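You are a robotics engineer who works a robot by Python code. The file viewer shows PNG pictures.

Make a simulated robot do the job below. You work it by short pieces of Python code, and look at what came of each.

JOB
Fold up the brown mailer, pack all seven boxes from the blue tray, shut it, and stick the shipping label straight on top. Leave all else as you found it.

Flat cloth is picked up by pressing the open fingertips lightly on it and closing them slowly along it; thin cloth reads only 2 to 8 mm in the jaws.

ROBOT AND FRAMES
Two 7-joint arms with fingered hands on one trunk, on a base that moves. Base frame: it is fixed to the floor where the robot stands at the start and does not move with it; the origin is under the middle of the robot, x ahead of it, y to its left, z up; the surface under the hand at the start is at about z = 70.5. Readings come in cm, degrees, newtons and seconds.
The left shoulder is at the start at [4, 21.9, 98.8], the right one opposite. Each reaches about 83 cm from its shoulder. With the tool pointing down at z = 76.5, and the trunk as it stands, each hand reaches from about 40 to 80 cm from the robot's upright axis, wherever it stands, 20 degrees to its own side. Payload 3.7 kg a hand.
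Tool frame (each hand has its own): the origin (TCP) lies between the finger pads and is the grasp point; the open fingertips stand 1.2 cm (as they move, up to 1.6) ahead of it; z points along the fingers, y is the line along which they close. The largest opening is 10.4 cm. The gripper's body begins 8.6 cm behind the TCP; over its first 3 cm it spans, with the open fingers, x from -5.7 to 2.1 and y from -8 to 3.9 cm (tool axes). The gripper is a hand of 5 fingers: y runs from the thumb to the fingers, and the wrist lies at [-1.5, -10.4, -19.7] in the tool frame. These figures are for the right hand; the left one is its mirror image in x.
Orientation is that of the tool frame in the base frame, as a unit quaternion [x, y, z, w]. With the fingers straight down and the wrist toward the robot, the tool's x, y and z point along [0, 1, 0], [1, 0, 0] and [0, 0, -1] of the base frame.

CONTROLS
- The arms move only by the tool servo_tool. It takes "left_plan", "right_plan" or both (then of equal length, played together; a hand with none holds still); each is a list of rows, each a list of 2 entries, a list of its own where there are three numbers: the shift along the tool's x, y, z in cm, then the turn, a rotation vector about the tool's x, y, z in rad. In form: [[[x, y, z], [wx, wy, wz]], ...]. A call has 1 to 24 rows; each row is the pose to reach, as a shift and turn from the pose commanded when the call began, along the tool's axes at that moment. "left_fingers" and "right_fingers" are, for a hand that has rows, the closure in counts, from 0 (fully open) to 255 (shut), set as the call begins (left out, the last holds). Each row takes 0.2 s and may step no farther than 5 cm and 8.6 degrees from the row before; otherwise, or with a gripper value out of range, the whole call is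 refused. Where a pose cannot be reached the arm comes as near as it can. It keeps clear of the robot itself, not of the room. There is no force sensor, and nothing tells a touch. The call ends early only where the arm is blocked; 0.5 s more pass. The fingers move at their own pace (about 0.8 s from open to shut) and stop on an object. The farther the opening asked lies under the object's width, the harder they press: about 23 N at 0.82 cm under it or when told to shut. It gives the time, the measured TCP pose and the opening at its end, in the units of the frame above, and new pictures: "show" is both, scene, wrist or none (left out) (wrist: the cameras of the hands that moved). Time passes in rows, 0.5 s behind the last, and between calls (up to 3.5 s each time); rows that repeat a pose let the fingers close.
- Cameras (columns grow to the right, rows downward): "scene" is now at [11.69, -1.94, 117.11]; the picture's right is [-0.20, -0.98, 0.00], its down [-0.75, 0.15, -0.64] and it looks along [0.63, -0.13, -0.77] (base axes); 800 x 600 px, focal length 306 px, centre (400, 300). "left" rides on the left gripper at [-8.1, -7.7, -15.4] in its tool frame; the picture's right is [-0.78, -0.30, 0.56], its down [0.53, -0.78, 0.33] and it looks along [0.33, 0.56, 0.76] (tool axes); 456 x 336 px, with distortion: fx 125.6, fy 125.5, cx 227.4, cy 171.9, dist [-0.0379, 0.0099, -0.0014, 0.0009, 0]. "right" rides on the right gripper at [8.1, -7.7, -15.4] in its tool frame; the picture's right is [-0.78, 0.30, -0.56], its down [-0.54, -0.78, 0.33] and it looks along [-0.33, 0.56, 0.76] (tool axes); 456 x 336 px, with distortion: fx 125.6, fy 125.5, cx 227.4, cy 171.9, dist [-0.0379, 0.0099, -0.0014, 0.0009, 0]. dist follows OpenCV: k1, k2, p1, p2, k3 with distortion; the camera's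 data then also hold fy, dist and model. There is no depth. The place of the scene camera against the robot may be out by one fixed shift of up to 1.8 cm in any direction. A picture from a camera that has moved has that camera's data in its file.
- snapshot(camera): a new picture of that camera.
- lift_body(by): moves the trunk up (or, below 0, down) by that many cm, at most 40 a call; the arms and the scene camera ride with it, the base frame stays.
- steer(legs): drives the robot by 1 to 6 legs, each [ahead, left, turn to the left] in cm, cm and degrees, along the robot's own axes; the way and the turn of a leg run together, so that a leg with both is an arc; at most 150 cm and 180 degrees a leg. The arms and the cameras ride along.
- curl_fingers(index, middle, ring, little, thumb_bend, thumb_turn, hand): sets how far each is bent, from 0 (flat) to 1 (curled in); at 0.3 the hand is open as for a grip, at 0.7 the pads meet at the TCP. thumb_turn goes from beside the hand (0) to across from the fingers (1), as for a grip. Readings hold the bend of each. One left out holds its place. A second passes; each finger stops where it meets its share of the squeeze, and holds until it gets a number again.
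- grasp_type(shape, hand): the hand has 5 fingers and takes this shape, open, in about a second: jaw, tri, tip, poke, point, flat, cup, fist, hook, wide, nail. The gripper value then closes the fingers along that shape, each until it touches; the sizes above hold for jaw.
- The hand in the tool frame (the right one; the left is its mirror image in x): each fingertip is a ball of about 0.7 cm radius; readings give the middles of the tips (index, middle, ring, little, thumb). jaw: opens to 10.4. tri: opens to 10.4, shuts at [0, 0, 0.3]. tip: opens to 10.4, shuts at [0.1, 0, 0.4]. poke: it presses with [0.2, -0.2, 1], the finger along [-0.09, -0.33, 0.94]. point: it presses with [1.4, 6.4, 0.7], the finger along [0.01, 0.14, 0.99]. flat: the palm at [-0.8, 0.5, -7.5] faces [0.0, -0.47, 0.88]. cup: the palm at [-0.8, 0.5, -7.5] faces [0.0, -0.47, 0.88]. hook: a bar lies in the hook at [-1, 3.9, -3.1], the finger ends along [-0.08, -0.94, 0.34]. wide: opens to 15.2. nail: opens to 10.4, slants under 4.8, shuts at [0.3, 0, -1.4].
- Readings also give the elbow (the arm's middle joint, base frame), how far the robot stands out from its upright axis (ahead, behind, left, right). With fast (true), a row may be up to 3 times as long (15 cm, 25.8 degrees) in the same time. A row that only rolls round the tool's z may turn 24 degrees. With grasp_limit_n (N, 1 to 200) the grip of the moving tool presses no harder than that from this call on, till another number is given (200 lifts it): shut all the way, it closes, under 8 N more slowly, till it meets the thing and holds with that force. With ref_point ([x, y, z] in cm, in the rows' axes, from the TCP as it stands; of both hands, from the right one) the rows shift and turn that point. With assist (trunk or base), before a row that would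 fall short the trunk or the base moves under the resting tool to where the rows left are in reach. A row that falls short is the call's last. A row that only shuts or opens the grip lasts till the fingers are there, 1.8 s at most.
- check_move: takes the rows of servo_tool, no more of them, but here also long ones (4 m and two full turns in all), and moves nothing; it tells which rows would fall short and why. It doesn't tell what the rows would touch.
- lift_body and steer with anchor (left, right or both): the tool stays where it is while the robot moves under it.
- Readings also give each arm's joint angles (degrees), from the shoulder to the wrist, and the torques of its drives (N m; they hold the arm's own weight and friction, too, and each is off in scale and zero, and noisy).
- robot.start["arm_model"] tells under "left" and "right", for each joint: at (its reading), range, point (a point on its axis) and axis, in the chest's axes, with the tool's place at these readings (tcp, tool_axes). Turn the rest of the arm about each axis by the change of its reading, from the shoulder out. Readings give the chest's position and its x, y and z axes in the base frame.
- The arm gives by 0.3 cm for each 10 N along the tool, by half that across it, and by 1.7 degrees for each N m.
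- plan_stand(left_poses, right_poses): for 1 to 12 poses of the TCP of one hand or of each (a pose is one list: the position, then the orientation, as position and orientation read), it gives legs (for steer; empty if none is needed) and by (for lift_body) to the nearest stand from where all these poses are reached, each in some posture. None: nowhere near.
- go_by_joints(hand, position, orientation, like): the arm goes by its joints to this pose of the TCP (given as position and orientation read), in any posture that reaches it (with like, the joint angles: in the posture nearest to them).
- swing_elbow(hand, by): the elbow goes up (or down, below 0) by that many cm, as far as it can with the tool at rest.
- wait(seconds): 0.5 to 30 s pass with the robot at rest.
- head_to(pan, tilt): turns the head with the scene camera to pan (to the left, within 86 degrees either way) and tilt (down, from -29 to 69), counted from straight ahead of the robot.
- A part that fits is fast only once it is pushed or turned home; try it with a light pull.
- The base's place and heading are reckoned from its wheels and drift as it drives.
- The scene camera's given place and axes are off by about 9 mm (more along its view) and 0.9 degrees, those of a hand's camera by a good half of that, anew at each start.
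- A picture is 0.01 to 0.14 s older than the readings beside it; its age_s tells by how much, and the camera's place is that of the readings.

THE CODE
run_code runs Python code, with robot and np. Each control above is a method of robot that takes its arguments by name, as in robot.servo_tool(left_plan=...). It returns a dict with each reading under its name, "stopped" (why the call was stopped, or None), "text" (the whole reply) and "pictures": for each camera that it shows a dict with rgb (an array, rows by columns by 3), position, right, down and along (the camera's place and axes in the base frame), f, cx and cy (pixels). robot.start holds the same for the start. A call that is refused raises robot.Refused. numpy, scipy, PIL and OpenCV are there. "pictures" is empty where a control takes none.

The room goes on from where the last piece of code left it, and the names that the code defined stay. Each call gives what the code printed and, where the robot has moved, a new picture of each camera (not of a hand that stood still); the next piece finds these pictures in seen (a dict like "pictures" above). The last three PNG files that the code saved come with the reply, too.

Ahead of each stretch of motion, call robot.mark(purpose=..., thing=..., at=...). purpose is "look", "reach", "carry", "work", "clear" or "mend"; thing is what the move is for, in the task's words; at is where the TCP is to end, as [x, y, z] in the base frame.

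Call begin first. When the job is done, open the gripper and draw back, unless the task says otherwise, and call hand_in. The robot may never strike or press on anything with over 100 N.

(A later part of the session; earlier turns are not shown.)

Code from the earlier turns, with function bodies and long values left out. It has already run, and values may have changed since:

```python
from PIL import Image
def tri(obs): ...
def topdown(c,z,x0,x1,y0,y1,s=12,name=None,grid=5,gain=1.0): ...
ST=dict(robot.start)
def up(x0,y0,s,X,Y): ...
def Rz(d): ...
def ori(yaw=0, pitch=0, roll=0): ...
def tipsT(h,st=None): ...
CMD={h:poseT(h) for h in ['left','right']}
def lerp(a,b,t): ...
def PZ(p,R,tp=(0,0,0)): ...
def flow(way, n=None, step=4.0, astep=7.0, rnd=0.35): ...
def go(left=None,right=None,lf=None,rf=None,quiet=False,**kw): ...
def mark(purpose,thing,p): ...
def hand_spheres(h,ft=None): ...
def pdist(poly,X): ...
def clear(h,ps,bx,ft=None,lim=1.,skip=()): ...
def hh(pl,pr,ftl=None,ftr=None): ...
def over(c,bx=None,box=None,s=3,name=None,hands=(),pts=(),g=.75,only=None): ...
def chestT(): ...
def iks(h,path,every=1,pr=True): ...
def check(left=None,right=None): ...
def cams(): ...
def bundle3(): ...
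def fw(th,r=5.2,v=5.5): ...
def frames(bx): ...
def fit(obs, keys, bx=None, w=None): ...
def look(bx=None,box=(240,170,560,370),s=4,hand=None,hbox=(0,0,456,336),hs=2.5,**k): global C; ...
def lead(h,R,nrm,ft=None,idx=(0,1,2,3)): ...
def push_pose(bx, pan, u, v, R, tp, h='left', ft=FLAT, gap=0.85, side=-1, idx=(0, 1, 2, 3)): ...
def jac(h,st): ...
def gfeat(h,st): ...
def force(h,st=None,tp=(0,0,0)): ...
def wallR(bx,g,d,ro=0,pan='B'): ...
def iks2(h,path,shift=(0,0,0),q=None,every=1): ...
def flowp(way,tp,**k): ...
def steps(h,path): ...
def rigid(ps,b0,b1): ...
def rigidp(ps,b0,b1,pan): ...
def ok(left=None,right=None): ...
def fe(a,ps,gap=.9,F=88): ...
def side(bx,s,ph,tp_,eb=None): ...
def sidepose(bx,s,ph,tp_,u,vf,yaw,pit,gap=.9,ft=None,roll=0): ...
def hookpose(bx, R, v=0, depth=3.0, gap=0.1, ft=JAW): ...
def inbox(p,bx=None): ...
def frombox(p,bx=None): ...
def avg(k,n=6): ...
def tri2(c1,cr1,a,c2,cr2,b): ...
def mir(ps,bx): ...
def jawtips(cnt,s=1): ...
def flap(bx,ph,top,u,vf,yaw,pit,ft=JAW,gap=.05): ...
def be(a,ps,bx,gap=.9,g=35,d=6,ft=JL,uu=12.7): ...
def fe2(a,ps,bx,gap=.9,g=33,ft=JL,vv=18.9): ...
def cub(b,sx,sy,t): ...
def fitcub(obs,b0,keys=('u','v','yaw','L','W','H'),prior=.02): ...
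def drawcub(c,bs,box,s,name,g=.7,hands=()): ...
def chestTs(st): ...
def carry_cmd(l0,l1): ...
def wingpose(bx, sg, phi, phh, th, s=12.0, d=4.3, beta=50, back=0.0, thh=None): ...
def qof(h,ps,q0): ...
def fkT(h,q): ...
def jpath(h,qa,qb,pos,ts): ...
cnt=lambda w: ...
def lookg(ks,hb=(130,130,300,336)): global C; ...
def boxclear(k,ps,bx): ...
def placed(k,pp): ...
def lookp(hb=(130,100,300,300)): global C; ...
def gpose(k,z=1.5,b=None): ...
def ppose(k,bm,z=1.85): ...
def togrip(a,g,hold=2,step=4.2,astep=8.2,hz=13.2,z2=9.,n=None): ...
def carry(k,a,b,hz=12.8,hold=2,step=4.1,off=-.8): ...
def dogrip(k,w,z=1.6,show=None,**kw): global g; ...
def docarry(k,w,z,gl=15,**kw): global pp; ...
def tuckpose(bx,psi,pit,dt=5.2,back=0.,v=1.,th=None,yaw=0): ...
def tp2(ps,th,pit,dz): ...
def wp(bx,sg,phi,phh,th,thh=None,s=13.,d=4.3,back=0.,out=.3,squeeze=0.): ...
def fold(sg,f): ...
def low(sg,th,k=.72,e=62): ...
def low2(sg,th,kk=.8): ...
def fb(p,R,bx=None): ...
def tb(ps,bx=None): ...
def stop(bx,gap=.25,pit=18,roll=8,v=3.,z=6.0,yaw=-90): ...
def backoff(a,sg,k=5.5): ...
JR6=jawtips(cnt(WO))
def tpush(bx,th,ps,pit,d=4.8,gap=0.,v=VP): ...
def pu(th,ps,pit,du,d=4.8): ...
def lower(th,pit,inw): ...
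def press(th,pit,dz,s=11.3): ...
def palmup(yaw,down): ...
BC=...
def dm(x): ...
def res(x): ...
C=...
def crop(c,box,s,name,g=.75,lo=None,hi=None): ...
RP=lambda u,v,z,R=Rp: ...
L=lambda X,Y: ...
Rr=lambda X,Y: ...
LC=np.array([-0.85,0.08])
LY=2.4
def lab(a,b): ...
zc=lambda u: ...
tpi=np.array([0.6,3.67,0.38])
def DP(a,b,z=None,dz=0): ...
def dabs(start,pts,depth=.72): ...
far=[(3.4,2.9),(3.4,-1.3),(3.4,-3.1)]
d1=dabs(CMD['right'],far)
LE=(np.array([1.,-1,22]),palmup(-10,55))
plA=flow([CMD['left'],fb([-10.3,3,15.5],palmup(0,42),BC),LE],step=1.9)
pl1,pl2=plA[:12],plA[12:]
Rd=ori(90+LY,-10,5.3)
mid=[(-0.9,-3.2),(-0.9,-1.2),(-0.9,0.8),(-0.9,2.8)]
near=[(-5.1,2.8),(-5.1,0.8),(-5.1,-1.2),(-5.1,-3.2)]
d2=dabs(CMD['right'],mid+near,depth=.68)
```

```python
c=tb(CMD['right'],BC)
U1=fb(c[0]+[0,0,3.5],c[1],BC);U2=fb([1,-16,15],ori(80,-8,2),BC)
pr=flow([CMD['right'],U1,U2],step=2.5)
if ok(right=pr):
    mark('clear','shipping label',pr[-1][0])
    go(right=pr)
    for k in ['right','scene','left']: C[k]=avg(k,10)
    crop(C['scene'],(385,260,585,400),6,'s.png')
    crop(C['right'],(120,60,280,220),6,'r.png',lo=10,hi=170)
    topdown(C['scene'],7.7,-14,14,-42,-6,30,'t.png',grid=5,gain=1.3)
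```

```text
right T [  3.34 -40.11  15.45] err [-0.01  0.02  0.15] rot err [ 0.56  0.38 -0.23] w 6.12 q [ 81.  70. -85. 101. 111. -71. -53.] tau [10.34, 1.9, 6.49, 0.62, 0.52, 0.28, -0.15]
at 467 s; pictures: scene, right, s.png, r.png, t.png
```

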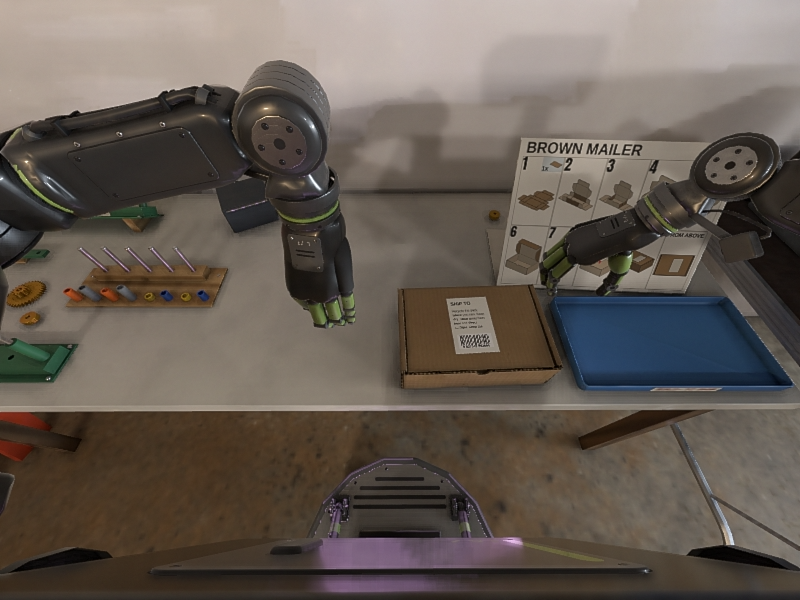

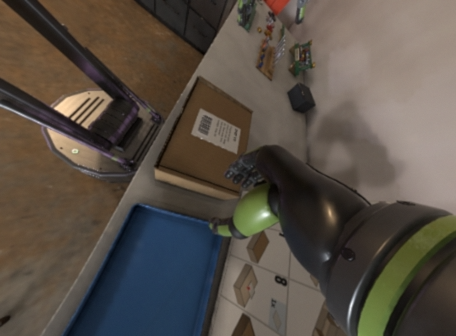

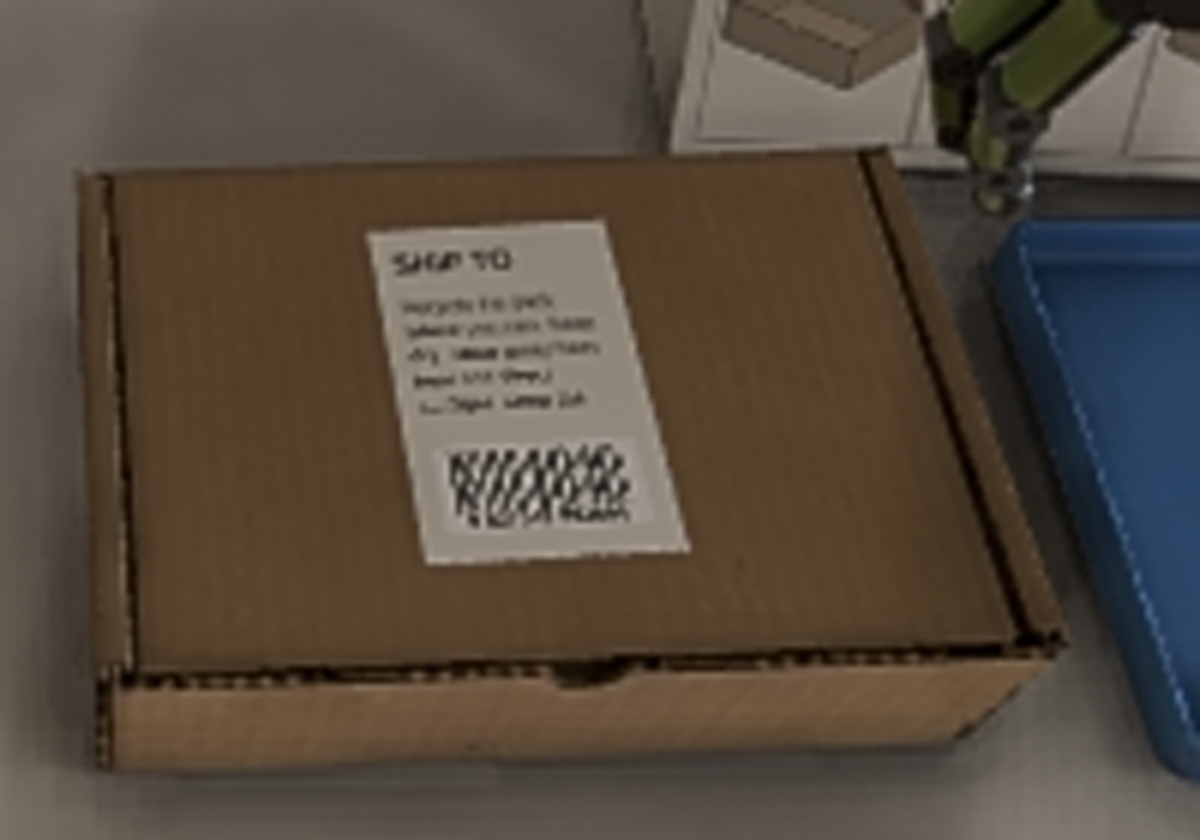

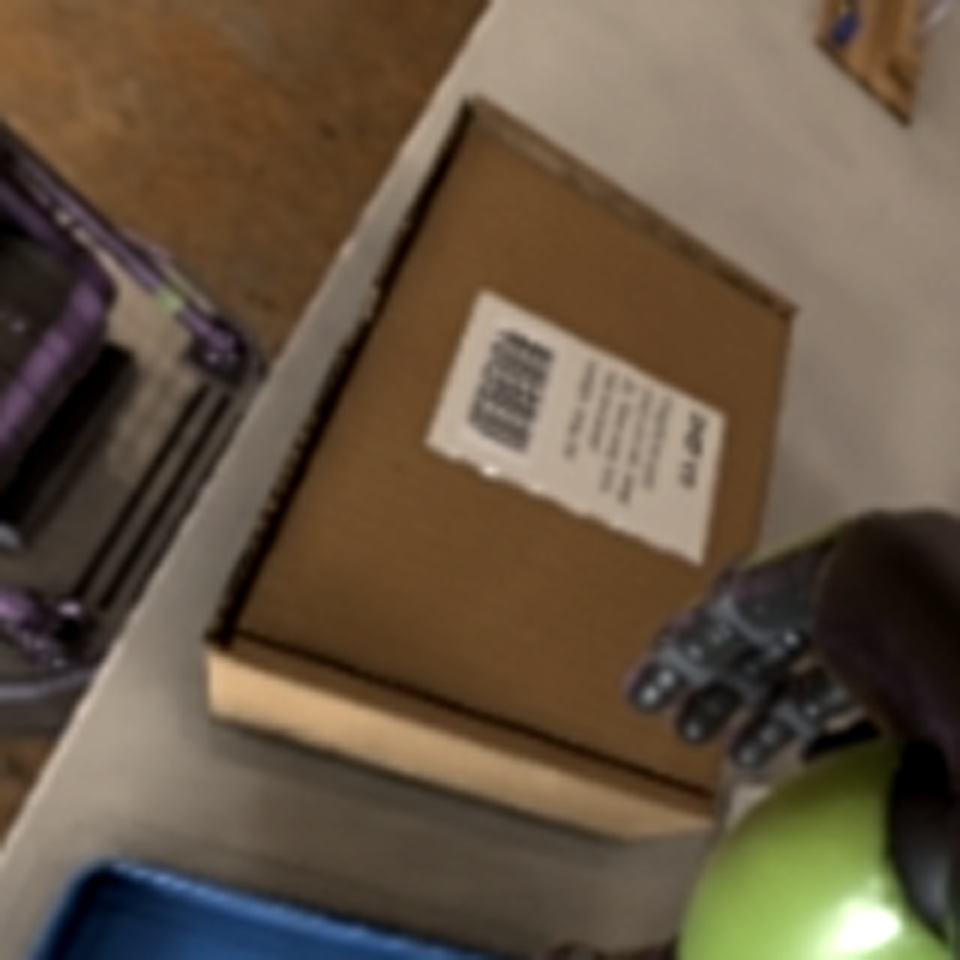

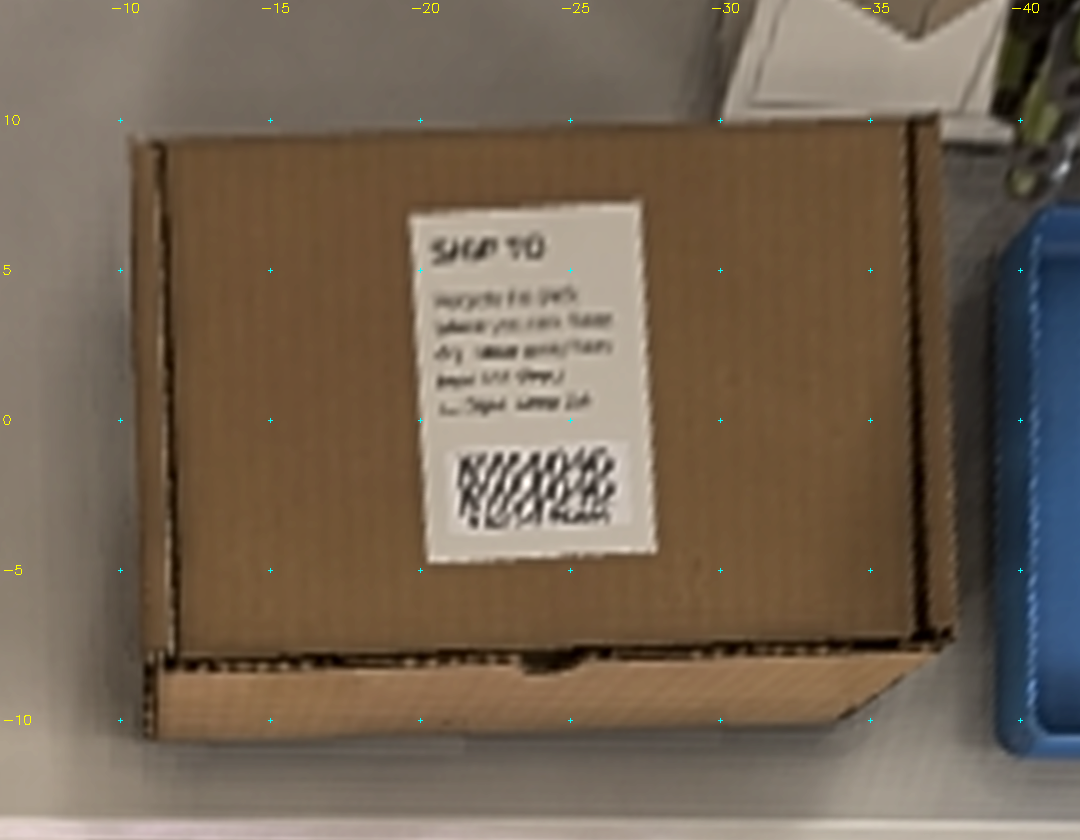

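```python
S=lambda X,Y:(C['scene'],*up(385,260,6,X,Y)); Rr=lambda X,Y:(C['right'],*up(120,60,6,X,Y))
P={}
for n,a,b in [('FL',(366,233),(726,413)),('FR',(604,218),(701,565)),('NR',(692,552),(425,445)),('NL',(427,566),(483,289)),('lidFL',(112,178),(787,320)),('lidFR',(858,155),(716,788)),('lidNR',(1015,638),(240,628)),('lidNL',(138,668),(474,118))]:
    X,e=tri([S(*a),Rr(*b)]);P[n]=X;print(n,X,np.round(e,2))
A=np.array([P[k] for k in('lidFL','lidFR','lidNR','lidNL')]);co=np.linalg.lstsq(np.c_[A[:,:2],np.ones(4)],A[:,2],rcond=None)[0]
print('lid slope deg',np.degrees(co[:2]),'label above lid',[round(P[k][2]-co@[*P[k][:2],1],2) for k in('FL','FR','NR','NL')])
yaw=lambda a,b:np.degrees(np.arctan2(*(P[a]-P[b])[1::-1]))
print('label',yaw('FL','NL'),yaw('FR','NR'),yaw('FL','FR')-90,yaw('NL','NR')-90,'lid',yaw('lidFL','lidNL'),yaw('lidFR','lidNR'),yaw('lidFL','lidFR')-90,yaw('lidNL','lidNR')-90)
print('centres',np.mean([P[k] for k in('FL','FR','NR','NL')],0),A.mean(0))
Image.fromarray(robot.start['pictures']['scene']['rgb']).save('start.png')
```

```text
FL [  6.65 -19.62   7.82] [0.06 0.06]
FR [  7.26 -27.42   7.64] [0.1 0.1]
NR [ -4.33 -28.09   7.31] [0.06 0.06]
NL [ -4.74 -20.36   7.4 ] [0.05 0.05]
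lidFL [  8.99 -11.53   7.56] [0.16 0.16]
lidFR [  9.8  -36.22   7.76] [0.01 0.01]
lidNR [ -7.   -36.77   7.15] [0.1 0.1]
lidNL [ -7.84 -12.04   7.36] [0.17 0.17]
lid slope deg [1.38 0.05] label above lid [np.float64(0.22), np.float64(0.03), np.float64(-0.02), np.float64(0.08)]
label 3.7140859900758554 3.337091867828259 4.528398292169797 3.027578474402347 lid 1.7382063712198101 1.8568736169069393 1.8845114262320664 1.9406794215294525
centres [  1.21 -23.87   7.54] [  0.99 -24.14   7.46]
at 467 s; pictures: start.png
```

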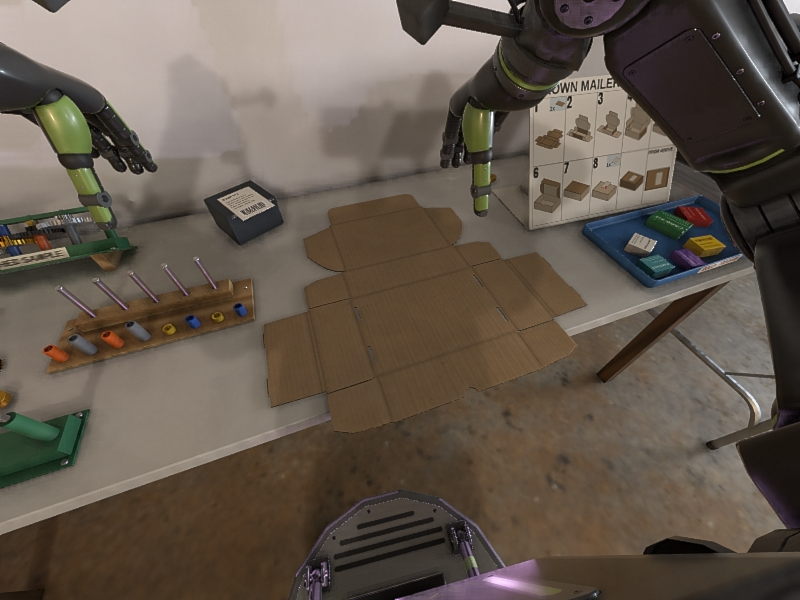

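```python
RE=(np.array([0.,-47,22]),ori(70,-5,0))
pr=flow([CMD['right'],RE],step=3)
if ok(right=pr):
    mark('clear','brown mailer',RE[0])
    go(right=pr,rf=0)
    C['scene']=avg('scene',8);crop(C['scene'],(380,120,800,410),3,'s.png')
```

```text
right T [ -0.19 -47.21  22.08] err [-0.19 -0.21  0.08] rot err [ 0.41  0.05 -0.06] w 10.41 q [ 85.  85. -79. 105. 116. -76. -52.] tau [6.52, 1.44, 6.57, 0.17, 0.61, 0.26, -0.21]
at 471 s; pictures: scene, right, s.png
```

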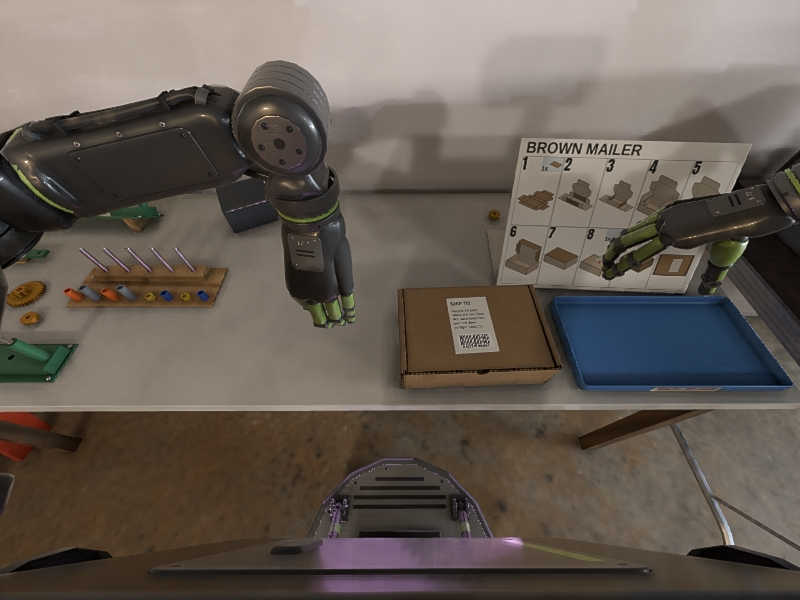

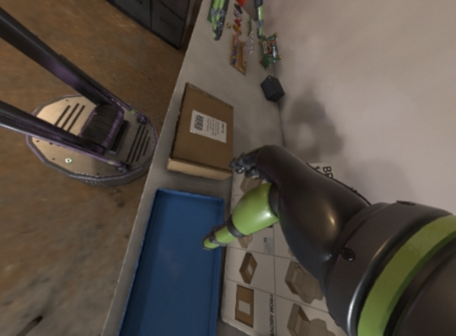

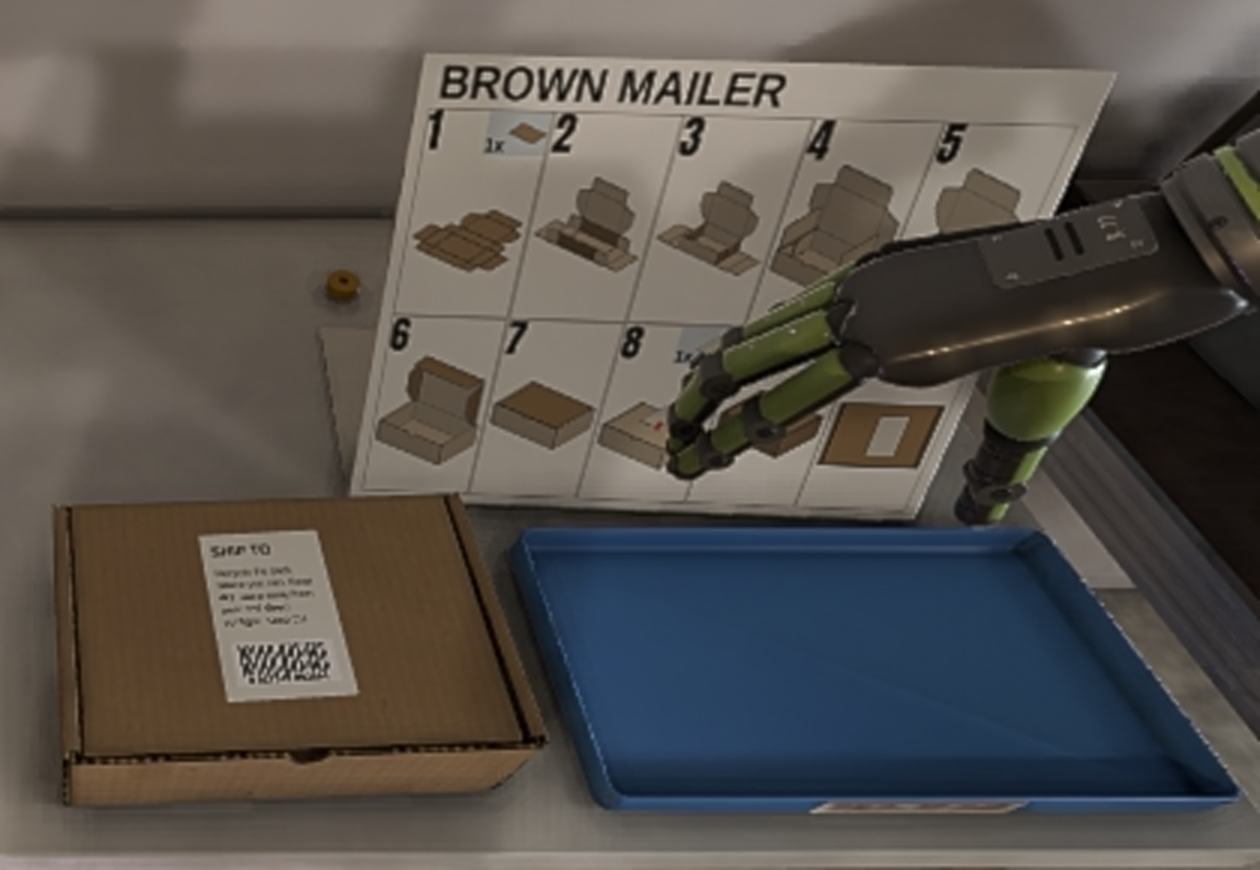

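Request:
hand_in()

```text
Handed in.
```

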